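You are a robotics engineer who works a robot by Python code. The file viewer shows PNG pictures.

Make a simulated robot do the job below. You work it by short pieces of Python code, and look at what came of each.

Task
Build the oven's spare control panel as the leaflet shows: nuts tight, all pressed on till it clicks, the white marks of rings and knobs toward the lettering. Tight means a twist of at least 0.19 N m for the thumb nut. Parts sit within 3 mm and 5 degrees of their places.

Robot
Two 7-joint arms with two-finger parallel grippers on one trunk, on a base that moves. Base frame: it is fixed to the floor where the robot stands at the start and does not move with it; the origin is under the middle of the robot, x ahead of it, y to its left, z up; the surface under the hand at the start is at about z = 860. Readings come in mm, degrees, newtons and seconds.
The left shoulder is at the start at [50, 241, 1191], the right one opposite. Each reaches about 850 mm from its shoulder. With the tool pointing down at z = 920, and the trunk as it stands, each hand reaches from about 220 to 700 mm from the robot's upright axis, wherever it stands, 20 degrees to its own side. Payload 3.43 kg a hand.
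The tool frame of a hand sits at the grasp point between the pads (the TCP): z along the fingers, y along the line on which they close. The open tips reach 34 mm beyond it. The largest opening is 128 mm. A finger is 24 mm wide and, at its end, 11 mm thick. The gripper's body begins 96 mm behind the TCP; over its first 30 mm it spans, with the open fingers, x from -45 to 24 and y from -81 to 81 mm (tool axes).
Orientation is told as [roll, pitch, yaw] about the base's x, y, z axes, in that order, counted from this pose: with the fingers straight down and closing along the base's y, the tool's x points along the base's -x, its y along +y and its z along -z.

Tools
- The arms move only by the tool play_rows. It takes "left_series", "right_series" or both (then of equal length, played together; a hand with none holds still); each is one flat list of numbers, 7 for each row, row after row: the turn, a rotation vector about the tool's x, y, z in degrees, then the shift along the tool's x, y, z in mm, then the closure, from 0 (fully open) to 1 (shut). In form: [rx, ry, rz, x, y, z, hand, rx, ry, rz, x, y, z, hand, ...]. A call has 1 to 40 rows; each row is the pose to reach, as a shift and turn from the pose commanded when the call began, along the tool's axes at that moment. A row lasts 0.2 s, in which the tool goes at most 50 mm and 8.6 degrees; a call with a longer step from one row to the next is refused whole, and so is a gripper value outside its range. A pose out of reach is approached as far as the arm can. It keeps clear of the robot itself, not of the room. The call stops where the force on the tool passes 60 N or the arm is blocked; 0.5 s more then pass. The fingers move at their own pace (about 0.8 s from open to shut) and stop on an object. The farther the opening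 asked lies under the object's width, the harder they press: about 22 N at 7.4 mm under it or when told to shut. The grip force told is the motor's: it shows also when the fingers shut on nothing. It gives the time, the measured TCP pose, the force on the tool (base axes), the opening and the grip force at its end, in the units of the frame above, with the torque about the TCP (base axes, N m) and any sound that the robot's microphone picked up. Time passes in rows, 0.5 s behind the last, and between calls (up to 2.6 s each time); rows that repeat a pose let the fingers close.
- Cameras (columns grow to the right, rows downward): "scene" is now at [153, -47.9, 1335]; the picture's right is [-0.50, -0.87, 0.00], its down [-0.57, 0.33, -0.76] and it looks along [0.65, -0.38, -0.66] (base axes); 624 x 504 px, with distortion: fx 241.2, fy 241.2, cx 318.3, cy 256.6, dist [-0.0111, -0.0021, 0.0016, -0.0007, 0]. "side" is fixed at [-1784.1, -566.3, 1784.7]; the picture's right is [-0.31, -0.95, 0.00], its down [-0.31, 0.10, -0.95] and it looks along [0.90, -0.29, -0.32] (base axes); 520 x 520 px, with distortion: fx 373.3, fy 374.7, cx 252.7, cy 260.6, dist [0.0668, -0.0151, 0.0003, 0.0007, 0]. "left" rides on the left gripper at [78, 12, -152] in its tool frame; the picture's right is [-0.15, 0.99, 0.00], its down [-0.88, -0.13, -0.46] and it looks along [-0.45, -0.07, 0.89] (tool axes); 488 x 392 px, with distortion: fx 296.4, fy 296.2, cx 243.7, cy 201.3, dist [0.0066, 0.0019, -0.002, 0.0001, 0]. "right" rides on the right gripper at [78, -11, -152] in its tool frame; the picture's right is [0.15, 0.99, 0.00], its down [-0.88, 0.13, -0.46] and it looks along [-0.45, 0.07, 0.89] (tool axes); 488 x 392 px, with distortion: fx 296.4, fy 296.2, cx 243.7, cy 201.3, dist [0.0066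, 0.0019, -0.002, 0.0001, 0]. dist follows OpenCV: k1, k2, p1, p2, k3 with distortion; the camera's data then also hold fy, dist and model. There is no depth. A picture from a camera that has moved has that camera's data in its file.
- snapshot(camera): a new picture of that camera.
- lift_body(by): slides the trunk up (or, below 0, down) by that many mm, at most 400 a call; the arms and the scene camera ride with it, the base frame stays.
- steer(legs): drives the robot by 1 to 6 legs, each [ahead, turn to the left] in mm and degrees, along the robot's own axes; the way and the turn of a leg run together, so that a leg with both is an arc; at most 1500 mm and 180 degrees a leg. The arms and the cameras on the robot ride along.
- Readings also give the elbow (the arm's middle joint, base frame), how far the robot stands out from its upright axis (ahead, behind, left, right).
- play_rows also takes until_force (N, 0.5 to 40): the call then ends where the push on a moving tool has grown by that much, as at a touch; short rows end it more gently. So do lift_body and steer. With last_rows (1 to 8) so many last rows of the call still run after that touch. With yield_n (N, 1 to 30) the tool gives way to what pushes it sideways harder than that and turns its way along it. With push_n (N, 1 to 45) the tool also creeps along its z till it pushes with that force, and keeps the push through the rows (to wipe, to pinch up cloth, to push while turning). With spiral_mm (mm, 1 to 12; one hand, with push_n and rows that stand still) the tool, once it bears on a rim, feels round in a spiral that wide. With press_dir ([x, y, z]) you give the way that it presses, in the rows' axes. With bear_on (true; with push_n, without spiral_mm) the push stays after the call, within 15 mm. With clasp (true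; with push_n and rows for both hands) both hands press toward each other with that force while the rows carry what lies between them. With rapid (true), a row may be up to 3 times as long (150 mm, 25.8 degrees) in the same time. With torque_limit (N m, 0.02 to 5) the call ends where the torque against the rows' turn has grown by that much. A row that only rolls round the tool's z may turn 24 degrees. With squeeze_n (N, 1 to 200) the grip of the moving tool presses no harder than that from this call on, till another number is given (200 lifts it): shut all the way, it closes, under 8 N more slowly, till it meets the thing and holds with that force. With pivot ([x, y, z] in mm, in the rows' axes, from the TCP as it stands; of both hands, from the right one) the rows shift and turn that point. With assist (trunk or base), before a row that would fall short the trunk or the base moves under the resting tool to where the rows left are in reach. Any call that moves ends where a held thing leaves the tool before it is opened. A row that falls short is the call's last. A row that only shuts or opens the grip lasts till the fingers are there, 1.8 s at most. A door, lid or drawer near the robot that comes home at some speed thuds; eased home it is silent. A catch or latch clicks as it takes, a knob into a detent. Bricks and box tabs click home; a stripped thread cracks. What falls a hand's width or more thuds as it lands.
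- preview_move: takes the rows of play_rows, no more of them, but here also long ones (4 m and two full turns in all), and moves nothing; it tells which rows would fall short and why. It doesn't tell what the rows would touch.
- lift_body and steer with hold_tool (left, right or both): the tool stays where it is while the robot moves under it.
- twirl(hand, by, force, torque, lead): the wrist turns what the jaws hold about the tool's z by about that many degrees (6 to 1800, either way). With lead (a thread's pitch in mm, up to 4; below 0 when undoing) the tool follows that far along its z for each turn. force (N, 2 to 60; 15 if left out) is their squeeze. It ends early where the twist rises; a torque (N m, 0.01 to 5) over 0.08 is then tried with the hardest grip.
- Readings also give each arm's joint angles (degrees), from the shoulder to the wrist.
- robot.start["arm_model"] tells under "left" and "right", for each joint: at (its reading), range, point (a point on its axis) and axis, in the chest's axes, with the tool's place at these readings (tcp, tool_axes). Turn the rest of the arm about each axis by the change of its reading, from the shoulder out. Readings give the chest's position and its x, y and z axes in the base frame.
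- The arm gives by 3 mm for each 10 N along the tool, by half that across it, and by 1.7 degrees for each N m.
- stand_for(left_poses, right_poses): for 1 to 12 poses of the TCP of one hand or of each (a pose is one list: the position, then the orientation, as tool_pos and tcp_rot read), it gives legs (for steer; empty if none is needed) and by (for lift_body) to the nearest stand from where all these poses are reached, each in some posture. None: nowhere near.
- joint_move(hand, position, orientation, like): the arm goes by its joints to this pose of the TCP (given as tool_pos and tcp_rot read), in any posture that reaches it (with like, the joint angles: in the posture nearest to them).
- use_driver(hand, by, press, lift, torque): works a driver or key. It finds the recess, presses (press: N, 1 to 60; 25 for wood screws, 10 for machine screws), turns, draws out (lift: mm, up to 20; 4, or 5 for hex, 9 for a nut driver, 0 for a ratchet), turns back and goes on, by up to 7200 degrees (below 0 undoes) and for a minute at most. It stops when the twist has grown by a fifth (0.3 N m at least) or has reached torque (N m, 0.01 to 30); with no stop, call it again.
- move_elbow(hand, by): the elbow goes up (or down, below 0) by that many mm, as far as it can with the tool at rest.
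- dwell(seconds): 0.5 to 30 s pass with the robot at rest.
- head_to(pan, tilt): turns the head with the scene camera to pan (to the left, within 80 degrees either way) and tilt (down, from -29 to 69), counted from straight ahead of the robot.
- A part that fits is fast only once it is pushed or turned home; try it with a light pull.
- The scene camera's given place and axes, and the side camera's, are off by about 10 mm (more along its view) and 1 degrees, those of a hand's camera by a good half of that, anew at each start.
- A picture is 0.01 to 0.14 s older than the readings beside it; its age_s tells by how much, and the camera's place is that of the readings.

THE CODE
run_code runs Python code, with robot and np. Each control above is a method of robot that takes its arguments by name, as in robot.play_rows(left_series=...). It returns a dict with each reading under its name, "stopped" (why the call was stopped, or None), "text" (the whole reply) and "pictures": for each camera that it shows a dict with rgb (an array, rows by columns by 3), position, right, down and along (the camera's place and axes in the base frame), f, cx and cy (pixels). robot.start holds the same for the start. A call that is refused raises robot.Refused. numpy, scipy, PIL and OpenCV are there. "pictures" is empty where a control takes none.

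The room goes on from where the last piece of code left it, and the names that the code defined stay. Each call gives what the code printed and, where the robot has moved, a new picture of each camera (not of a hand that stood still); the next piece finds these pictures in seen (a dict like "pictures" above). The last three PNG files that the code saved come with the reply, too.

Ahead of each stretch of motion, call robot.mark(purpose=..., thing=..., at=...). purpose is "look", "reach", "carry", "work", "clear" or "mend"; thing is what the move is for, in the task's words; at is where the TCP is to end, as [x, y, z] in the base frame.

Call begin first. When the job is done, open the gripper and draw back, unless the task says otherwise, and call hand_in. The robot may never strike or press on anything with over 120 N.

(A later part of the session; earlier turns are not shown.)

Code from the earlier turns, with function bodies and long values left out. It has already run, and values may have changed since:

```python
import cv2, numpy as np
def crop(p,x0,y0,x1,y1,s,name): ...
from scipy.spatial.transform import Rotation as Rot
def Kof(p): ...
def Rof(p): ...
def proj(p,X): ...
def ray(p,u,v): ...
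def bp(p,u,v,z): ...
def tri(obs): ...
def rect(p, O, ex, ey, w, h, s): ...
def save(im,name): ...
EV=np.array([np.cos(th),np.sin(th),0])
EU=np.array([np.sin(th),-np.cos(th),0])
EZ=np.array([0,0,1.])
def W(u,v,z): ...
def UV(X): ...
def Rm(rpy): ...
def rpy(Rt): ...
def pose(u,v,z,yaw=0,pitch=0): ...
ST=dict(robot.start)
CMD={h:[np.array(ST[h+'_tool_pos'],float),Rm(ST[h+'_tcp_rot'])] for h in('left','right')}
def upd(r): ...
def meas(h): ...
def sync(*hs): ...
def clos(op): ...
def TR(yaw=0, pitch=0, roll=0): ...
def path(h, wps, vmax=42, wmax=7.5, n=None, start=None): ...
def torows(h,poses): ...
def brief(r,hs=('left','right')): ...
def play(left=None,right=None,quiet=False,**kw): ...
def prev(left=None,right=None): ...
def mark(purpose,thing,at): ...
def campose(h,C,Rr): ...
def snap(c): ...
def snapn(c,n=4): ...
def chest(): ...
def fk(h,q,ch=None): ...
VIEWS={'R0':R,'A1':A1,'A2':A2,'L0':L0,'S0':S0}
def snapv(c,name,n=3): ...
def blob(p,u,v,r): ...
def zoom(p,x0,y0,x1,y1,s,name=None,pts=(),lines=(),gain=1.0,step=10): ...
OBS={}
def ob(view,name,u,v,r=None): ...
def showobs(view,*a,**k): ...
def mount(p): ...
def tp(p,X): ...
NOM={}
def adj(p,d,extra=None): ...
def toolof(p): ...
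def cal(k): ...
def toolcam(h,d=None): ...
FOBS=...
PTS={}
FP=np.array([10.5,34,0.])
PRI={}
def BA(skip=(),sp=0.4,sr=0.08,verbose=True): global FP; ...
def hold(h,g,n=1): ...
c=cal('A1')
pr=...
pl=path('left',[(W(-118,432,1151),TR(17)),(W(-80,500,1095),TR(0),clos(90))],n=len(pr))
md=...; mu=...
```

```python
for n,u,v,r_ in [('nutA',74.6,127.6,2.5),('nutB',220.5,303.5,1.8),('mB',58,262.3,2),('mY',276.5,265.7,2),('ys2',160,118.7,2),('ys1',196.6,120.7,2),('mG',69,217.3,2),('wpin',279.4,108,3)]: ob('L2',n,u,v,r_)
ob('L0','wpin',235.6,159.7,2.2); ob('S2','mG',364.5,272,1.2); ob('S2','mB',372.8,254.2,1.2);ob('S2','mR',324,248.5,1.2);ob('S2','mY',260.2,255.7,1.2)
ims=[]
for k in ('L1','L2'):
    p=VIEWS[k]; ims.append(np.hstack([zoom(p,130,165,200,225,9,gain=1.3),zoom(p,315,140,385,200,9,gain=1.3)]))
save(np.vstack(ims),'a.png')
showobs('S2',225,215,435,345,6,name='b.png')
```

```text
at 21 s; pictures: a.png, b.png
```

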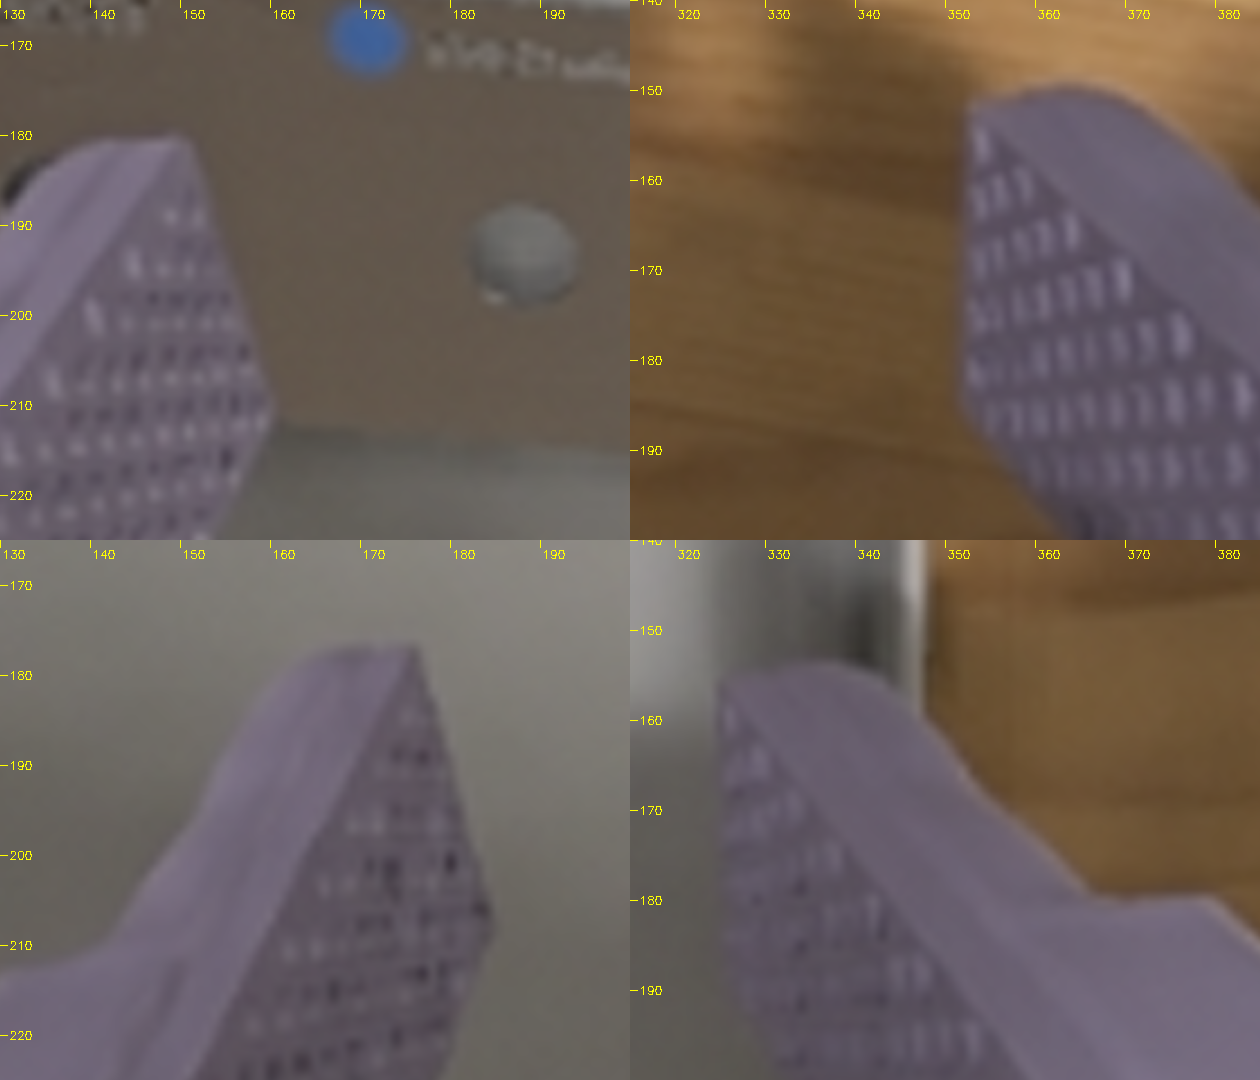

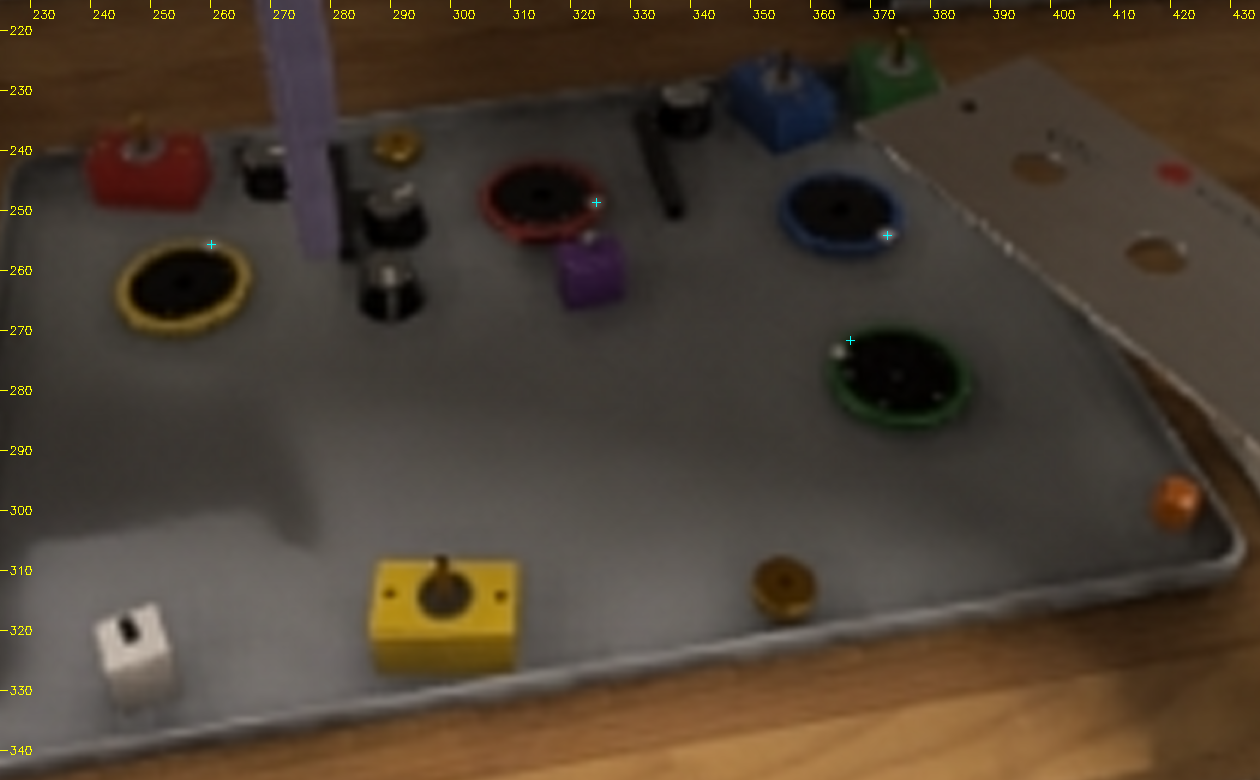

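```python
FOBS+=[('left',128,1,-1,150.8,180.3),('left',128,-1,-1,160.5,210.3),('left',128,1,1,352.5,151.3),('left',128,-1,1,351.5,185),('left',90,1,-1,176.5,176.7),('left',90,-1,-1,184.7,207.7),('left',90,1,1,325,155.3)]
ob('S2','mG',364.7,273.6); ob('S2','ys1',289.8,313.8,1); ob('S2','ys2',308.3,314.2,1)
PRI.update({'mB':(870.7,1),'mY':(870.7,1),'mR':(870.7,1),'mG':(870.7,1)})
ns=BA()
for n in ns: print(n,np.round(UV(PTS[n]),1))
def top(p,u0,v0,u1,v1,z,s,name=None,grid=20,pts=(),lines=(),gain=1.0):
    im=rect(p,W(u0,v1,z),EU,-EV,u1-u0,v1-v0,s)
    if gain!=1: im=(255*(im/255.)**(1/gain)).astype(np.uint8)
    im=np.ascontiguousarray(im)
    for u in range(int(np.ceil(u0/grid))*grid,int(u1),grid):
        X=int(round((u-u0)*s)); cv2.line(im,(X,0),(X,7),(255,255,0),1); cv2.putText(im,str(u),(X+2,18),0,0.38,(255,255,0),1)
    for v in range(int(np.ceil(v0/grid))*grid,int(v1),grid):
        Y=int(round((v1-v)*s)); cv2.line(im,(0,Y),(7,Y),(255,255,0),1); cv2.putText(im,str(v),(9,Y+4),0,0.38,(255,255,0),1)
    for q in pts: cv2.drawMarker(im,(int(round((q[0]-u0)*s)),int(round((v1-q[1])*s))),(0,255,255),cv2.MARKER_CROSS,9,1)
    for ln in lines:
        ln=np.array(ln); q=np.round(np.c_[(ln[:,0]-u0),(v1-ln[:,1])]*s*16).astype(np.int32); cv2.polylines(im,[q],False,(0,255,255),1,cv2.LINE_AA,4)
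    if name: save(im,name)
    return im
top(cal('L2'),-220,370,360,850,870,2.4,'a.png');
top(cal('R1'),-120,420,400,980,870,2.2,'b.png');
```

```text
left [-5.34 -2.45  6.72 -0.01  0.02 -0.19] +- [0.66 0.91 1.29 0.17 0.15 0.11]
right [ -4.36  -4.1  -14.59  -0.24  -0.23  -0.1 ] +- [0.59 0.76 1.07 0.13 0.12 0.1 ]
scene [ -7.17  -5.76 -13.4    0.25   0.4   -0.44] +- [2.44 3.02 1.73 0.24 0.22 0.16]
finger [11.46 35.1   3.35] cost 45.5
A1 rms 0.0 max 0.0 [ 0. -0. -0. -0. -0.  0.]
L0 rms 0.09 max 0.2 [-0.06 -0.3  -0.11 -0.1   0.03 -0.04]
L2 rms 0.07 max 0.19 [ 0.01  0.28 -0.    0.1  -0.03  0.02]
R0 rms 0.3 max 1.04 [ 0.11 -0.24  0.03 -0.08 -0.03 -0.  ]
R1 rms 0.15 max 0.37 [ 0.28  0.13  0.11  0.03 -0.05 -0.04]
R2 rms 0.11 max 0.24 [-0.16 -0.04  0.34  0.02  0.04 -0.02]
R3 rms 0.14 max 0.36 [ 0.14  0.06 -0.32  0.02 -0.04  0.05]
S0 rms 0.16 max 0.59 [-0.    0.01 -0.    0.01 -0.    0.  ]
S2 rms 0.07 max 0.16 [-0.02 -0.02 -0.01 -0.    0.   -0.01]
F rms 0.85 max 2.96 
dR [223.  548.1 874.3]
dY [140.1 542.6 872.5]
dG [ 58.1 537.4 870.6]
hY [109.4 579.4 871.2]
hG [ 27.5 574.8 869.4]
nutA [130.4 476.5 875.4]
mB [245.3 672.1 870.9]
mR [105.9 727.3 870.6]
nutB [  9.5 794.4 875.5]
h0 [289.  586.5 874.8]
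dB [-24.1 531.9 868.2]
h1 [-151.6  558.   865. ]
mY [-92.  732.1 870.7]
ys1 [-22.8 488.  893. ]
ys2 [ 18.3 479.  892.6]
mG [194.1 597.8 870.9]
wpin [-118.5  487.9  895.2]
at 21 s; pictures: a.png, b.png
```

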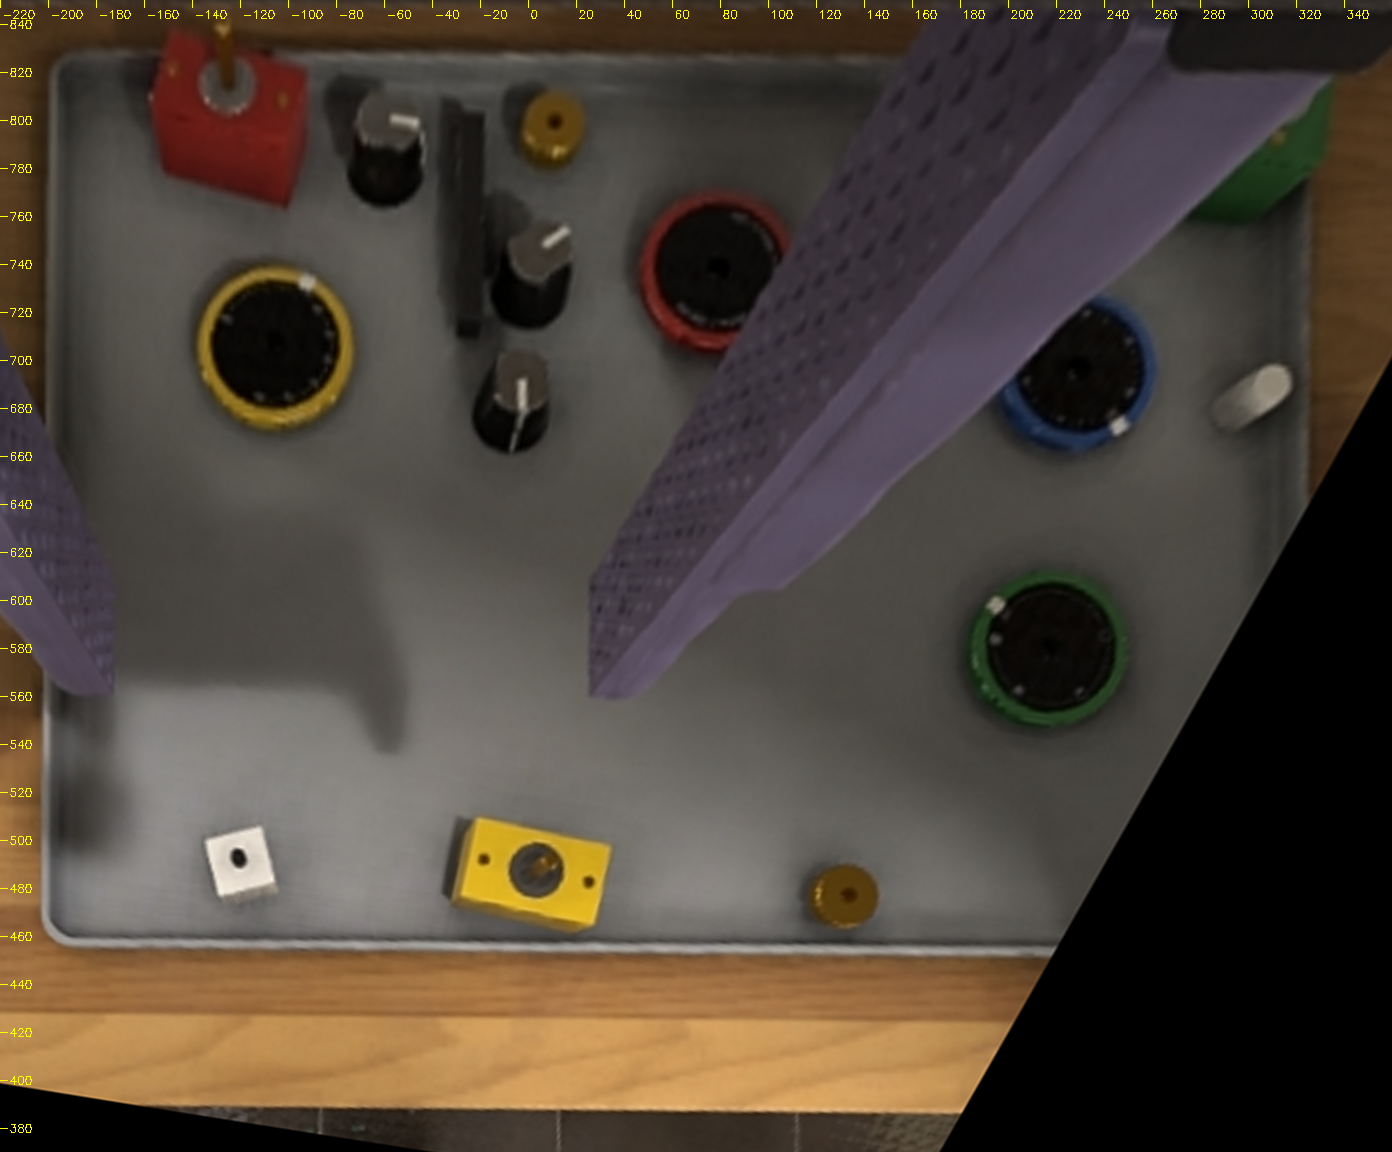

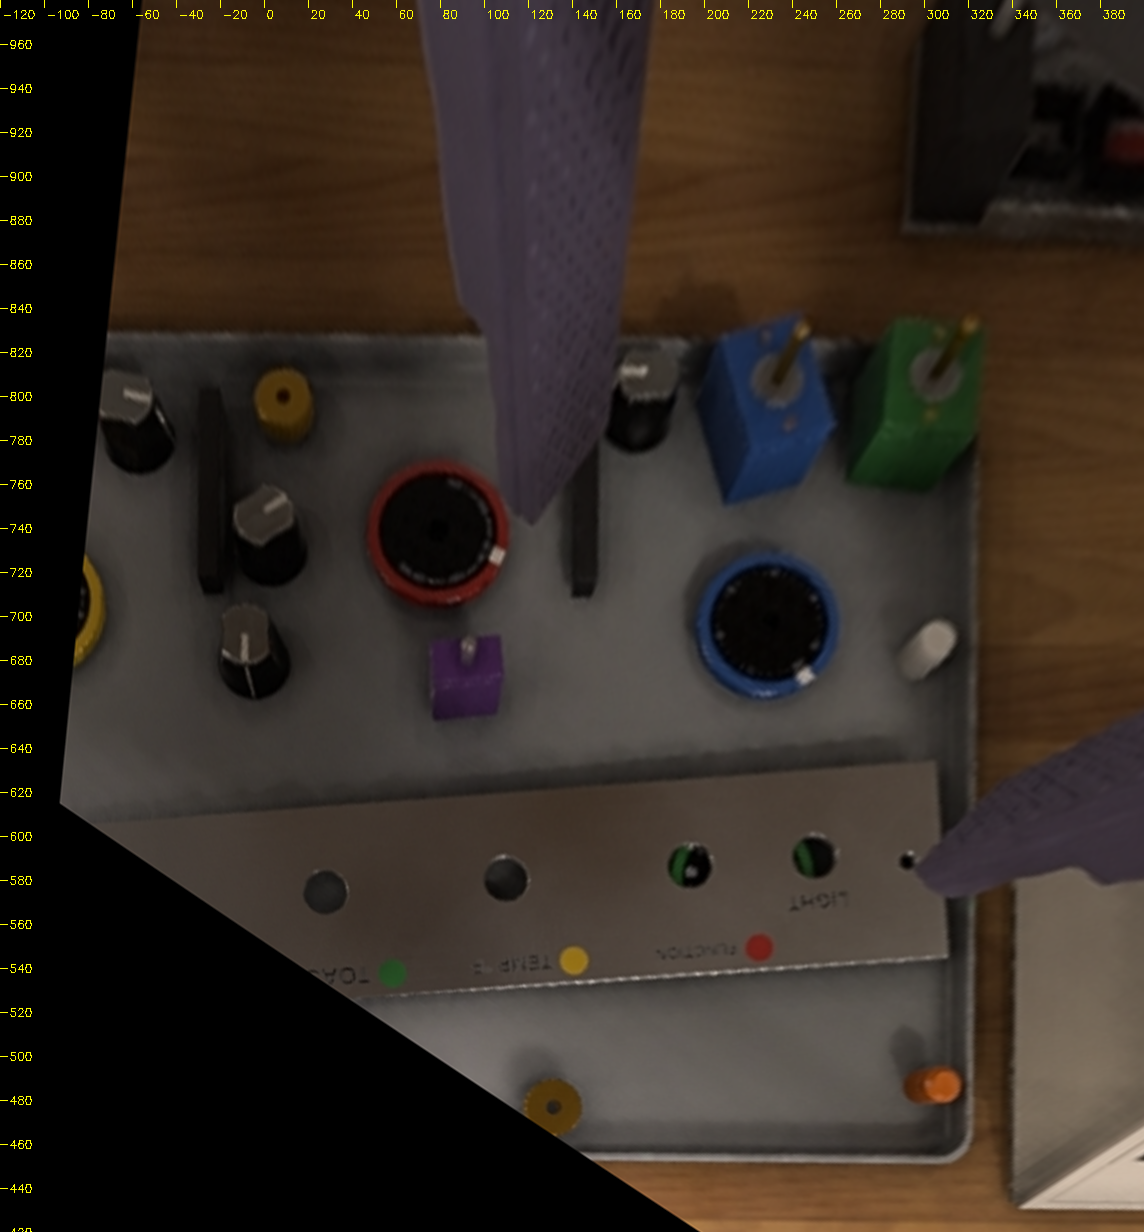

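```python
mark('carry','face plate (held aside until step 4)',CMD['right'][0])
r=play(right=path('right',[(np.array([245,-390,1055.]),TR(19.5+33))],wmax=6))
p,Rr=meas('right'); cs=np.array([p+Rr@[x,y,30] for x in(-236,236) for y in(-45,45)]); print(np.round(np.hypot(cs[:,0],cs[:,1])))
def base():
    x,y,hd=ST['robot x, y, heading']; return np.round(UV([x,y,0])[:2],1),round(hd+19.5,1)
if np.hypot(cs[:,0],cs[:,1]).max()<580:
    mark('reach','green ring',W(217,580,960))
    r=upd(robot.steer(legs=[[0,-28]])); sync(); brief(r); print(base())
    if not r['stopped']:
        r=upd(robot.steer(legs=[[0,-57.1]],hold_tool='left')); sync(); brief(r); print(base(),ST['stands out'])
```

```text
t 22.4 stopped: None
  right uvz [ 285.3  362.4 1054.4] rpy [ 0.3 -0.1 52.4] err [-0.6  1.3 -0.6] F [-0.5 -0.6 -3. ] M [-0.01, 0.0, 0.01] op 87.7 gf 22.3
    q [-42.0, 79.3, 70.8, 135.8, 105.7, -115.1, 7.3] elbow [ 507.  210. 1158.]
  > right joints allow a turn about the tool's z of: [160.0, -180.0]
[556. 476. 560. 481.]
t 24.3 stopped: None
  left uvz [ 167.1  478.9 1096.3] rpy [ -0.3   0.  -28.8] err [0. 0. 0.] F [ 0.5 -0.8  0.6] M [0.0, 0.0, 0.01] op 89.8 gf 0.1
    q [104.4, -12.1, -84.1, 47.2, 98.7, -101.5, 41.1] elbow [-101.  359. 1266.]
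  right uvz [ 423.1  183.9 1056.9] rpy [ 0.1  0.3 24.1] err [0. 0. 0.] F [ 0.4  0.  -3. ] M [0.03, 0.0, -0.02] op 87.7 gf 21.8
    q [-42.0, 79.7, 70.6, 135.8, 105.6, -115.1, 7.3] elbow [ 549.  -55. 1162.]
(array([2. , 0.6]), -9.0)
t 32.8 stopped: None
  left uvz [ 159.9  479.9 1096.3] rpy [ -0.1  -0.1 -28. ] err [0. 0. 0.] F [-0.5  0.   0.5] M [-0.01, 0.01, 0.01] op 89.8 gf 0.0
    q [105.4, 78.5, -79.0, 117.3, 105.4, -111.3, 79.3] elbow [-111.  545. 1214.]
  right uvz [ 387.4 -249.  1055.5] rpy [  0.    0.  -31.9] err [0. 0. 0.] F [-0.5 -0.1 -2.6] M [0.01, -0.01, 0.02] op 87.7 gf 22.1
    q [-42.5, 79.6, 71.2, 135.9, 105.7, -115.0, 7.2] elbow [ 258. -483. 1160.]
(array([1.9, 3.3]), -65.2) [405.0, 280.0, 604.0, 614.0]
at 33 s; pictures: scene, right, left, side
```

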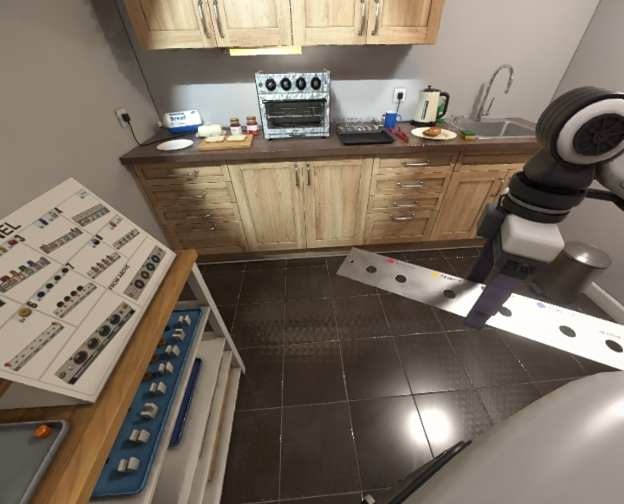

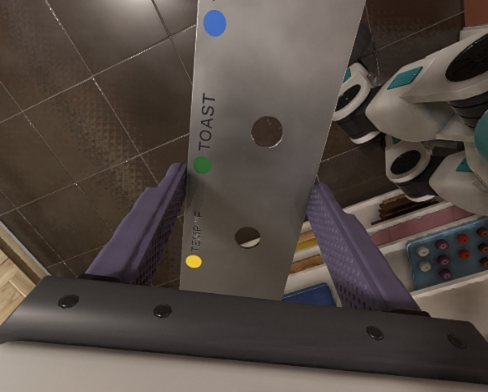

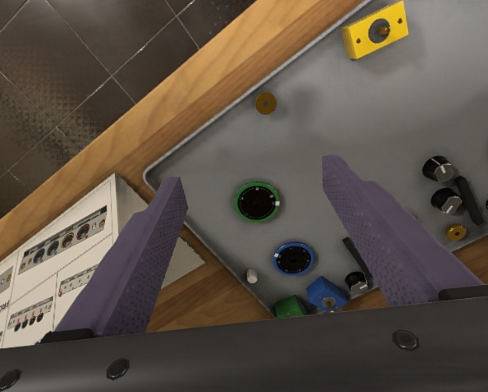

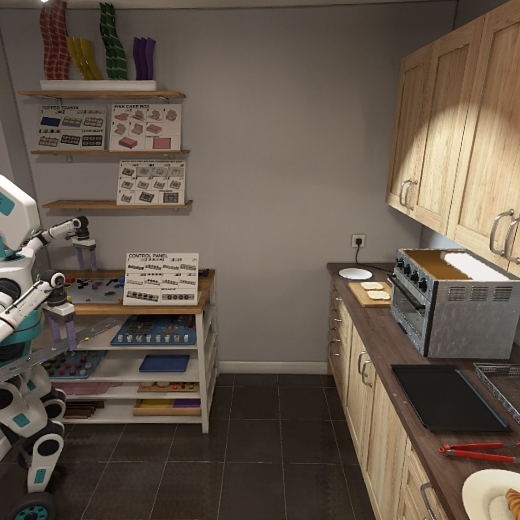

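```python
L3=snapv('left','L3')
def auto(view,names,rad,show=False):
    c=cal(view); out={}
    for n in names:
        uv=proj(c,PTS[n])[0]; dist=np.linalg.norm(PTS[n]-c['position']); r_=max(rad[n]*c['f']/dist*0.9,1.2)
        b=blob(VIEWS[view],uv[0],uv[1],r_); OBS[(view,n)]=b; out[n]=np.round(np.array(b)-uv,1).tolist()
    print(view,out)
RAD=dict(nutA=2.8,nutB=2.8,mB=2.8,mG=2.8,mY=2.8,mR=2.8,ys1=2.4,ys2=2.4,wpin=3.5)
auto('L3',['nutA','nutB','mB','mG','ys1','ys2'],RAD)
r=upd(robot.head_to(pan=52,tilt=48))
r=play(left=path('left',[(W(217.5,580,950),TR(52),clos(86))]))
L4=snapv('left','L4'); S3=snapv('scene','S3')
zoom(L4,0,0,488,330,3,name='a.png',step=20,pts=proj(cal('L4'),[PTS[n] for n in RAD]));
```

```text
L3 {'nutA': [0.3, -1.2], 'nutB': [-0.7, -1.4], 'mB': [0.3, -1.1], 'mG': [0.7, -1.3], 'ys1': [-0.1, -0.1], 'ys2': [0.4, -0.2]}
t 37.5 stopped: None
  left uvz [215.2 579.2 951. ] rpy [ 0.4  0.1 52.4] err [-2.3 -0.8  1. ] F [ 0.1  0.1 -0.5] M [-0.03, 0.01, 0.02] op 86.8 gf 0.0
    q [88.0, 73.8, -89.0, 96.6, 89.6, -89.1, 140.3] elbow [ -86.  548. 1189.]
  > left joints allow a turn about the tool's z of: [310.0, -30.0]
at 37 s; pictures: scene, left, side, a.png
```

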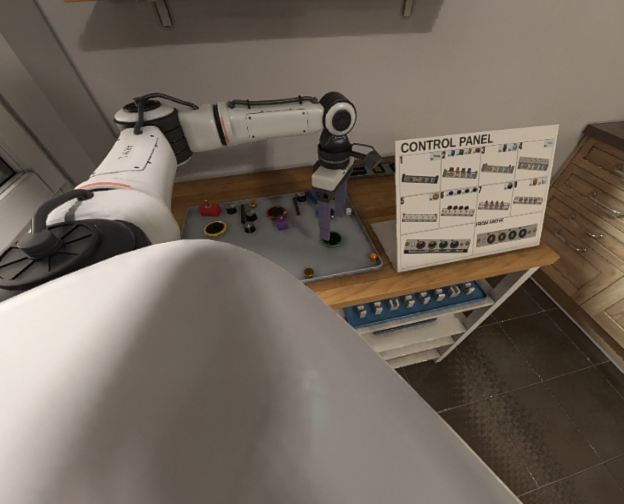

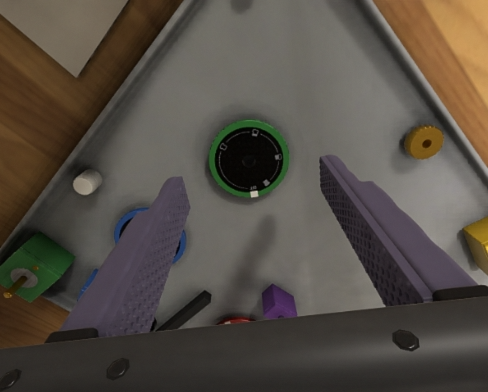

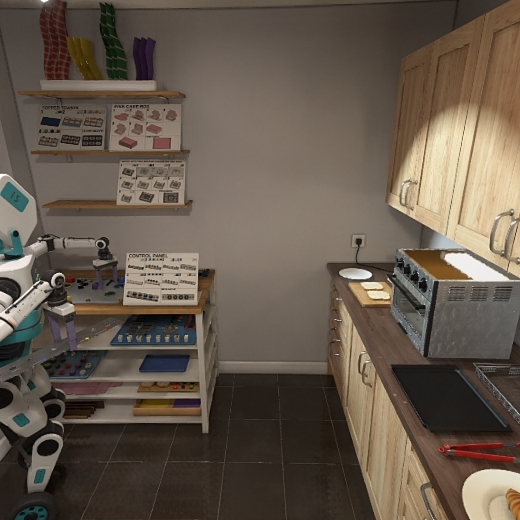

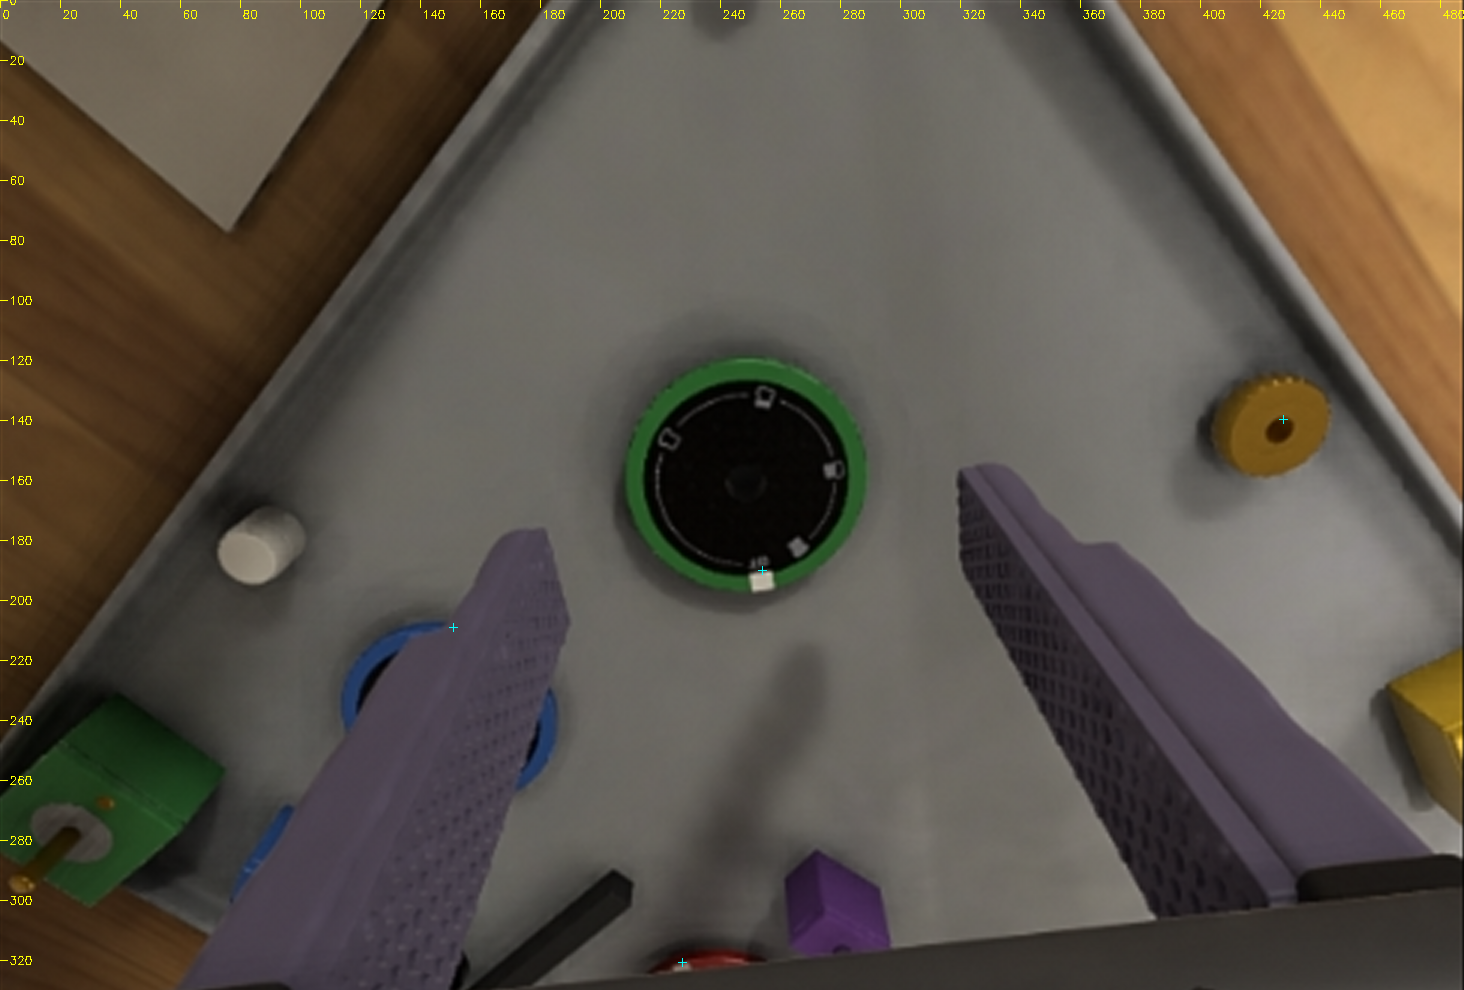

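```python
ob('L4','mG',254,193.5,3.5); ob('L4','nutA',426.3,143,4.5)
ob('L4','gs1',35,267.3,2.5); ob('R1','gs1',245.2,244.8,1.2)
ob('L4','wcap',82.3,185,9); ob('R1','wcap',209.5,209.3,4.5); ob('L2','wcap',26,273.7,5); ob('L3','wcap',252.3,277,4)
ns=BA()
tc=toolcam('left')
for h,op,sx,sy,u,v in FOBS: print(h,op,sx,sy,np.round(proj(toolcam(h),[sx*FP[0],sy*(op+FP[2])/2,FP[1]])[0]-[u,v],1))
for n in ('mG','nutA','wcap','gs1','ys1'): print(n,np.round(UV(PTS[n]),1))
top(cal('L4'),170,535,265,630,870.8,10,'a.png',grid=10,gain=1.6);
```

```text
left [-6.2  -3.92  6.44  0.24 -0.2  -0.18] +- [0.48 0.77 1.   0.14 0.1  0.1 ]
right [ -4.78  -5.   -14.31  -0.16  -0.35  -0.1 ] +- [0.55 0.71 0.91 0.12 0.11 0.09]
scene [ -5.91  -4.56 -12.72   0.14   0.58  -0.48] +- [2.31 2.81 1.56 0.24 0.2  0.16]
finger [11.56 36.52  4.09] cost 64.5
A1 rms 0.04 max 0.05 [-0.04  0.05  0.03  0.02  0.02 -0.01]
L0 rms 0.1 max 0.26 [-0.16 -0.3  -0.1  -0.14  0.07 -0.02]
L2 rms 0.13 max 0.34 [ 0.03  0.31  0.13  0.07 -0.03  0.06]
L3 rms 0.16 max 0.32 [-0.16  0.25 -0.41  0.08 -0.01 -0.01]
L4 rms 0.19 max 0.39 [ 0.4  -1.01  0.08 -0.1  -0.05 -0.03]
R0 rms 0.28 max 0.75 [ 0.1  -0.09  0.12 -0.04 -0.01  0.  ]
R1 rms 0.24 max 0.67 [ 0.51  0.16  0.08  0.02 -0.11 -0.05]
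R2 rms 0.11 max 0.28 [-0.05 -0.15  0.38 -0.01  0.01 -0.01]
R3 rms 0.14 max 0.34 [ 0.36  0.03 -0.37  0.01 -0.07  0.06]
S0 rms 0.16 max 0.58 [ 0.01  0.01 -0.02  0.01 -0.01 -0.  ]
S2 rms 0.07 max 0.17 [-0.03 -0.03  0.01 -0.01  0.01 -0.  ]
F rms 0.85 max 2.87 
right 128 1 -1 [-0.2  0.1]
right 128 -1 -1 [-0.7 -0.3]
right 128 1 1 [ 0.4 -1.1]
right 128 -1 1 [-0.2  0.2]
right 112 1 -1 [-0.4 -0. ]
right 112 -1 -1 [-0.9  0.1]
right 112 -1 1 [-0.1  0.9]
left 128 1 -1 [-0.6  0.2]
left 128 -1 -1 [-0.6  0.4]
left 128 1 1 [-0.1  0.3]
left 128 -1 1 [ 0.2 -0.3]
left 90 1 -1 [ 1.7 -0.1]
left 90 -1 -1 [ 1.8 -0.6]
left 90 1 1 [-2.9  0.7]
mG [192.7 598.3 871. ]
nutA [129.6 476.9 875.2]
wcap [298.  684.  876.9]
gs1 [286.3 771.4 892.7]
ys1 [-23.2 488.3 892.7]
at 37 s; pictures: a.png
```

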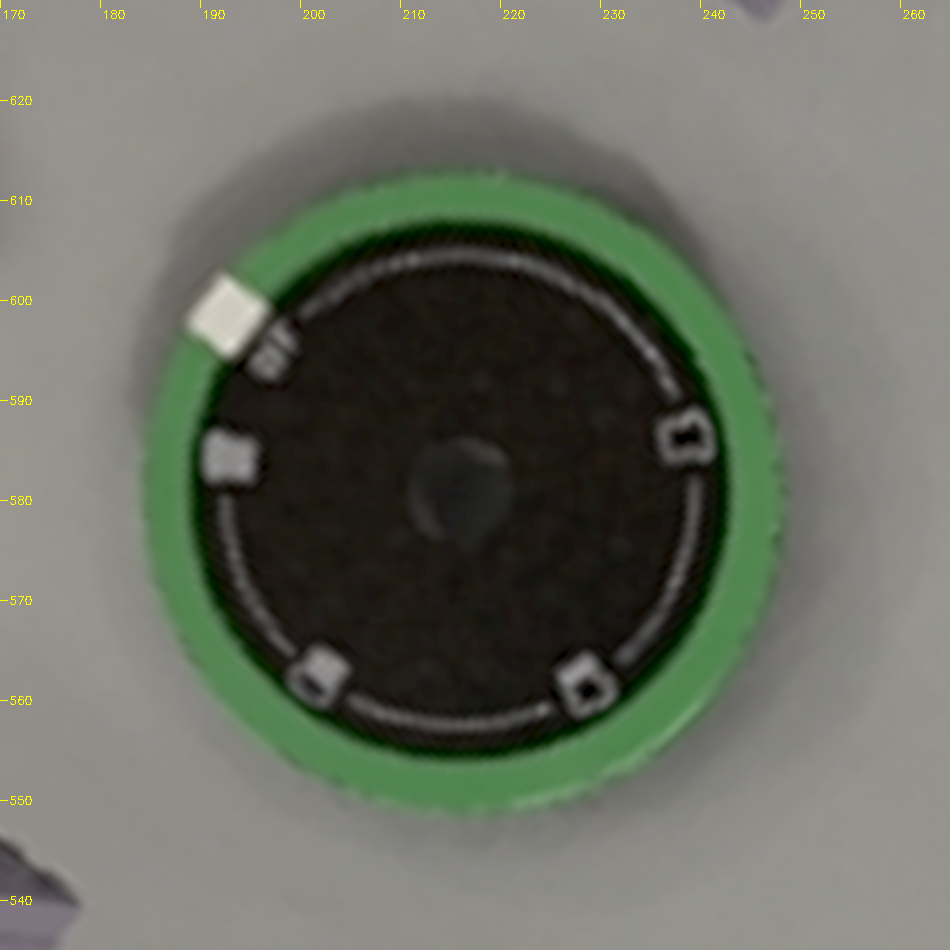

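```python
FOBS=[f for f in FOBS if not(f[0]=='left' and f[1]==90)]
r=play(left=path('left',[(W(216.1,581.1,915),TR(53.5),clos(84)),(W(216.1,581.1,898.7),None)],vmax=18)+[])
r=play(left=hold('left',clos(54),1))
L5=snapv('left','L5')
print(UV(toolof(L5)[0]))
if 58<ST['left_opening']<66:
    mark('carry','green ring (out of the way of the rail)',W(213,497,899))
    r=play(left=path('left',[(W(216,579,915),None),(W(213.5,505,917),TR(0)),(W(213,497,903),None)],vmax=25))
    L6=snapv('left','L6')
```

```text
t 38.7 stopped: None
  left uvz [216.3 580.3 897.1] rpy [ 0.2  0.  53.5] err [ 0.2 -0.8 -1.6] F [-0.5 -0.8  0.7] M [-0.03, 0.01, 0.01] op 84.8 gf 0.1
    q [81.9, 73.0, -90.9, 95.1, 87.0, -81.7, 140.9] elbow [ -79.  549. 1182.]
  > left joints allow a turn about the tool's z of: [310.0, -30.0]
t 39.7 stopped: None
  left uvz [216.3 580.2 897.1] rpy [ 0.2  0.  53.5] err [ 0.2 -0.9 -1.6] F [-0.8 -0.7  0.8] M [0.02, -0.02, 0.03] op 53.7 gf 0.0
    q [81.9, 73.0, -90.9, 95.1, 87.0, -81.7, 140.9] elbow [ -79.  549. 1182.]
  > left_mean force: [0.24, -0.17, 0.12]
  > right_mean force: [-0.19, -0.04, -2.86]
  > left joints allow a turn about the tool's z of: [310.0, -30.0]
[213.38289599 582.25149837 898.36831636]
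at 40 s; pictures: scene, left, side
```

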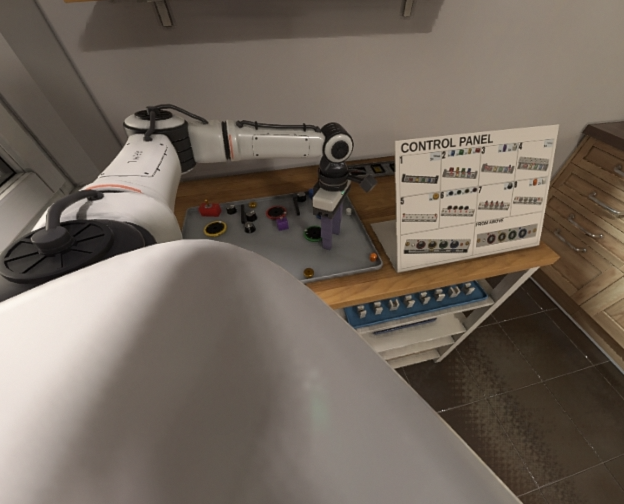

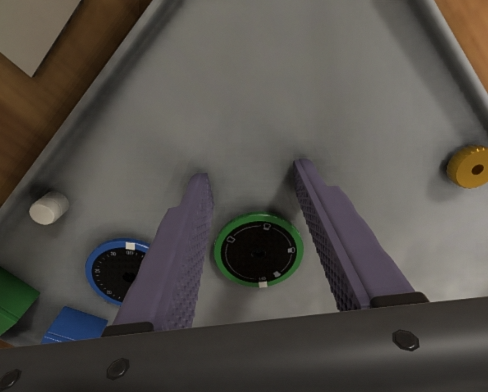

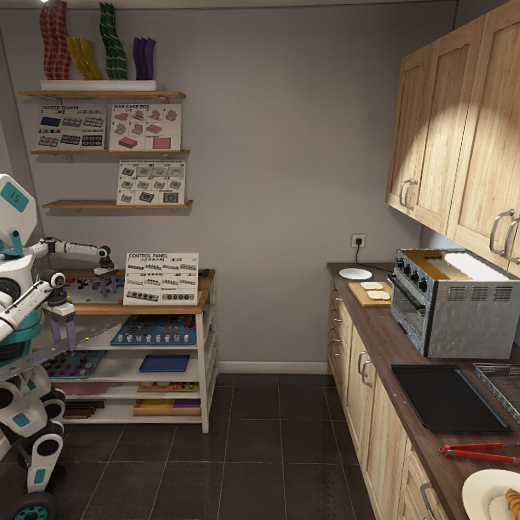

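```python
for k,p in VIEWS.items():
    if 'tool' in p:
        o,M=mount(p); Mn=NOM[p['cam']][1]
        print(k,np.round(o,2),np.round(Rot.from_matrix(Mn.T@M).as_rotvec(degrees=True),2),p['age_s'])
for i in range(3):
    s=snap('left'); print(s['position'],s['along'])
print(seen['left']['position'], ST['left_tool_pos'], ST['left_tcp_rot'], ST['chest position'], ST['robot x, y, heading'])
p,Rt,pts=fk('left',ST['left_joint angles']); print(UV(p))
zoom(L5,150,130,370,310,6,name='a.png',gain=1.4)
top(cal('L5'),100,520,320,740,870.8,5,'b.png',grid=10,gain=1.6,pts=[UV(PTS['mB']),UV(PTS['nutA']),(216.1,581.1)]);
```

```text
R0 [  79.12  -10.9  -152.02] [-0.02  0.19 -0.11] 0.049
A1 [  76.76  -11.99 -150.53] [ 0.05 -0.01  0.06] 0.049
A2 [  79.1   -10.   -151.56] [ 0.06 -0.   -0.08] 0.049
L0 [  77.52   12.87 -153.06] [-0.01  0.17 -0.05] 0.039
R1 [  76.77  -11.76 -152.58] [-0.12 -0.11  0.12] 0.03
R2 [  76.83  -11.01 -151.5 ] [ 0.04 -0.06  0.  ] 0.047
L1 [  77.62   12.97 -153.06] [ 0.    0.18 -0.05] 0.036
R3 [  76.82  -12.26 -149.45] [ 0.17  0.07 -0.13] 0.027
R4 [  76.76  -12.22 -151.41] [ 0.16  0.21 -0.  ] 0.045
L2 [  78.5    12.81 -150.93] [ 0.13  0.08 -0.04] 0.048
R5 [  77.94  -11.2  -151.64] [ 0.12  0.09 -0.06] 0.025
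L3 [  77.36   13.76 -149.96] [-0.07 -0.03  0.14] 0.03
L4 [  76.01   10.64 -151.7 ] [-0.28 -0.    0.08] 0.038
L5 [  74.44   11.78 -153.26] [0.01 0.01 0.07] 0.022
[ 406.7 -429.9 1050.4] [ 0.4081  0.1998 -0.8908]
[ 406.7 -429.9 1050.4] [ 0.4081  0.1998 -0.8908]
[ 406.7 -429.9 1050.4] [ 0.4081  0.1998 -0.8908]
[ 406.7 -429.9 1050.4] [474.7, -397.6, 897.1] [0.2, 0.0, 34.0] [-0.2, -0.5, 1194.4] [2.5, -2.9, -84.7]
[215.70364876 581.43215351 897.75239574]
at 40 s; pictures: a.png, b.png
```

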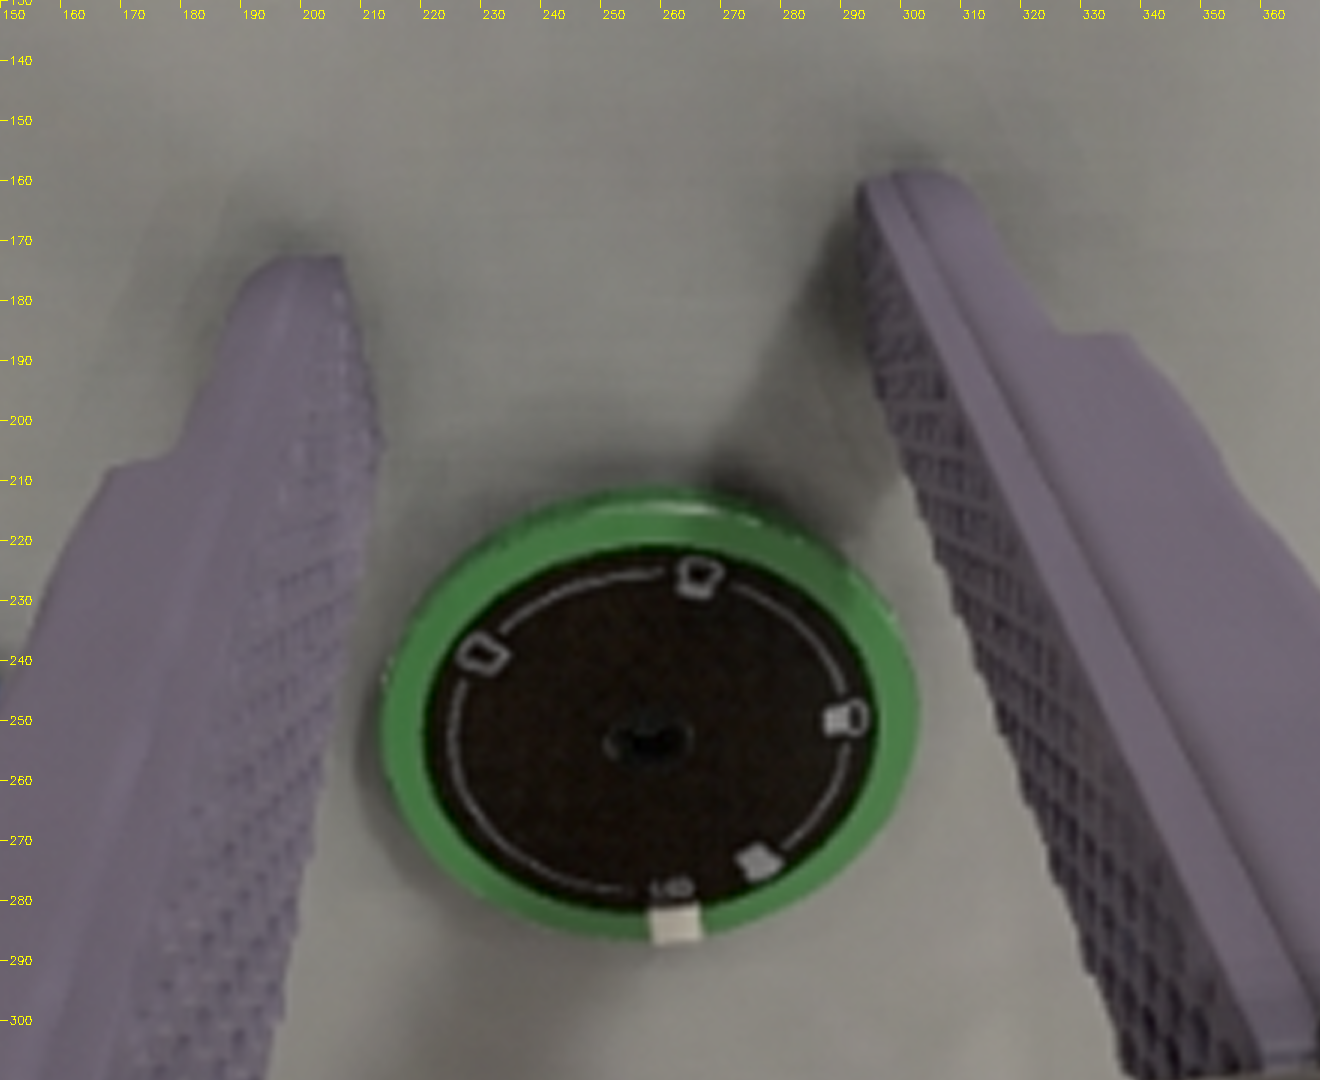

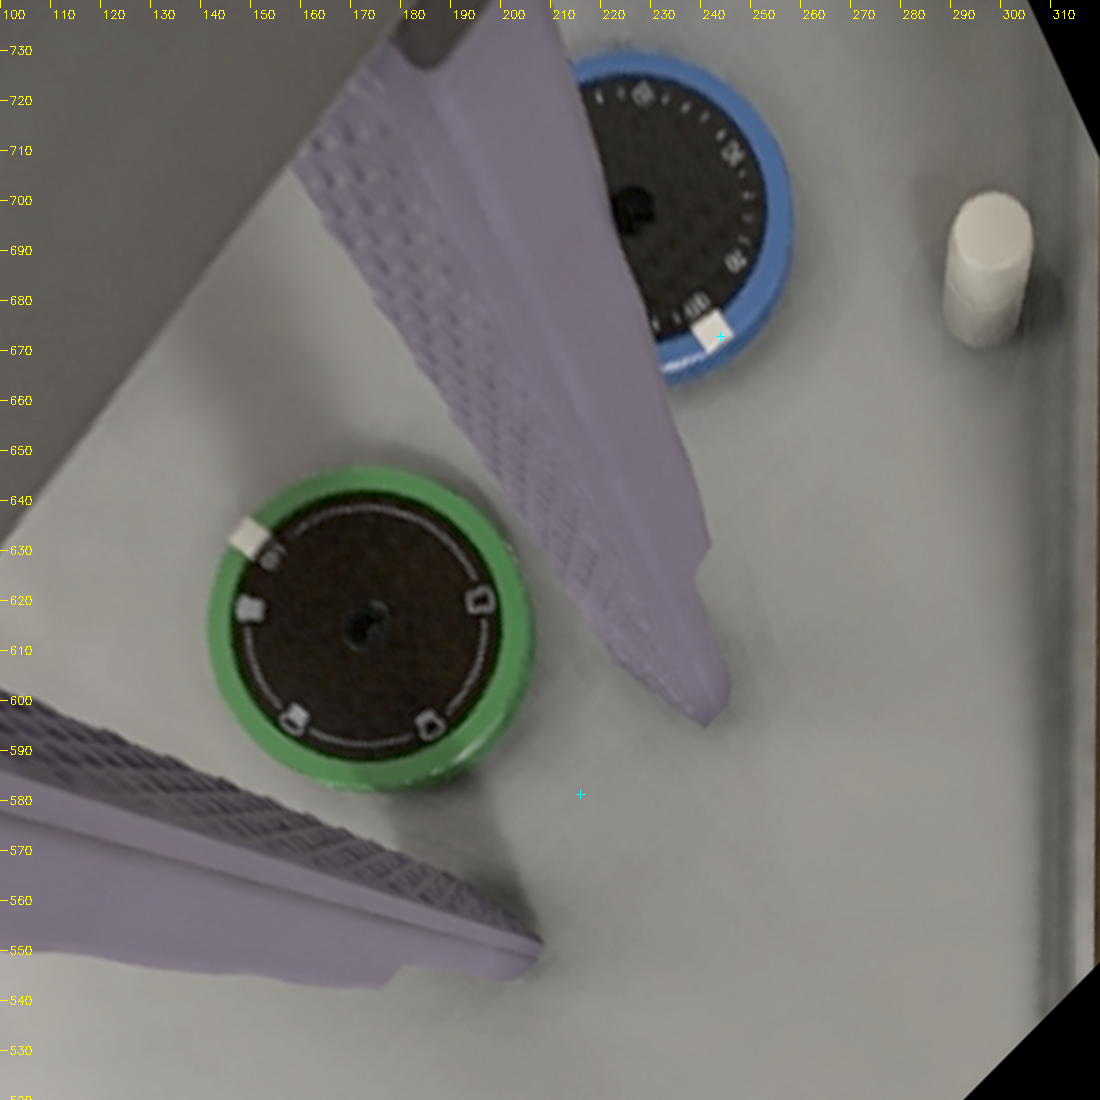

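```python
mark('mend','green ring',W(175.2,614,898.5))
r=play(left=path('left',[(W(212,584,912),None,clos(72)),(W(178,612,913),None,clos(78)),(W(175.2,614,899),None,clos(78))],vmax=16))
L6=snapv('left','L6')
print(UV(toolof(L6)[0]),UV(fk('left',ST['left_joint angles'])[0]))
top(cal('L6'),110,560,260,700,870.8,7,'b.png',grid=10,gain=1.6,pts=[UV(PTS['mB']),UV(toolof(L6)[0])]);
```

```text
t 41.4 stopped: None
  left uvz [173.2 615.1 898.1] rpy [ 0.2  0.  53.5] err [-2.   1.1 -0.9] F [-0.4  0.5  1.3] M [-0.01, -0.06, 0.01] op 77.8 gf 0.0
    q [80.4, 79.5, -89.8, 94.1, 87.7, -81.0, 133.4] elbow [-114.  547. 1179.]
  > left joints allow a turn about the tool's z of: [300.0, -30.0]
[172.20257508 617.02391414 898.27560205] [173.46043502 615.38197623 897.67291665]
at 41 s; pictures: scene, left, side, b.png
```

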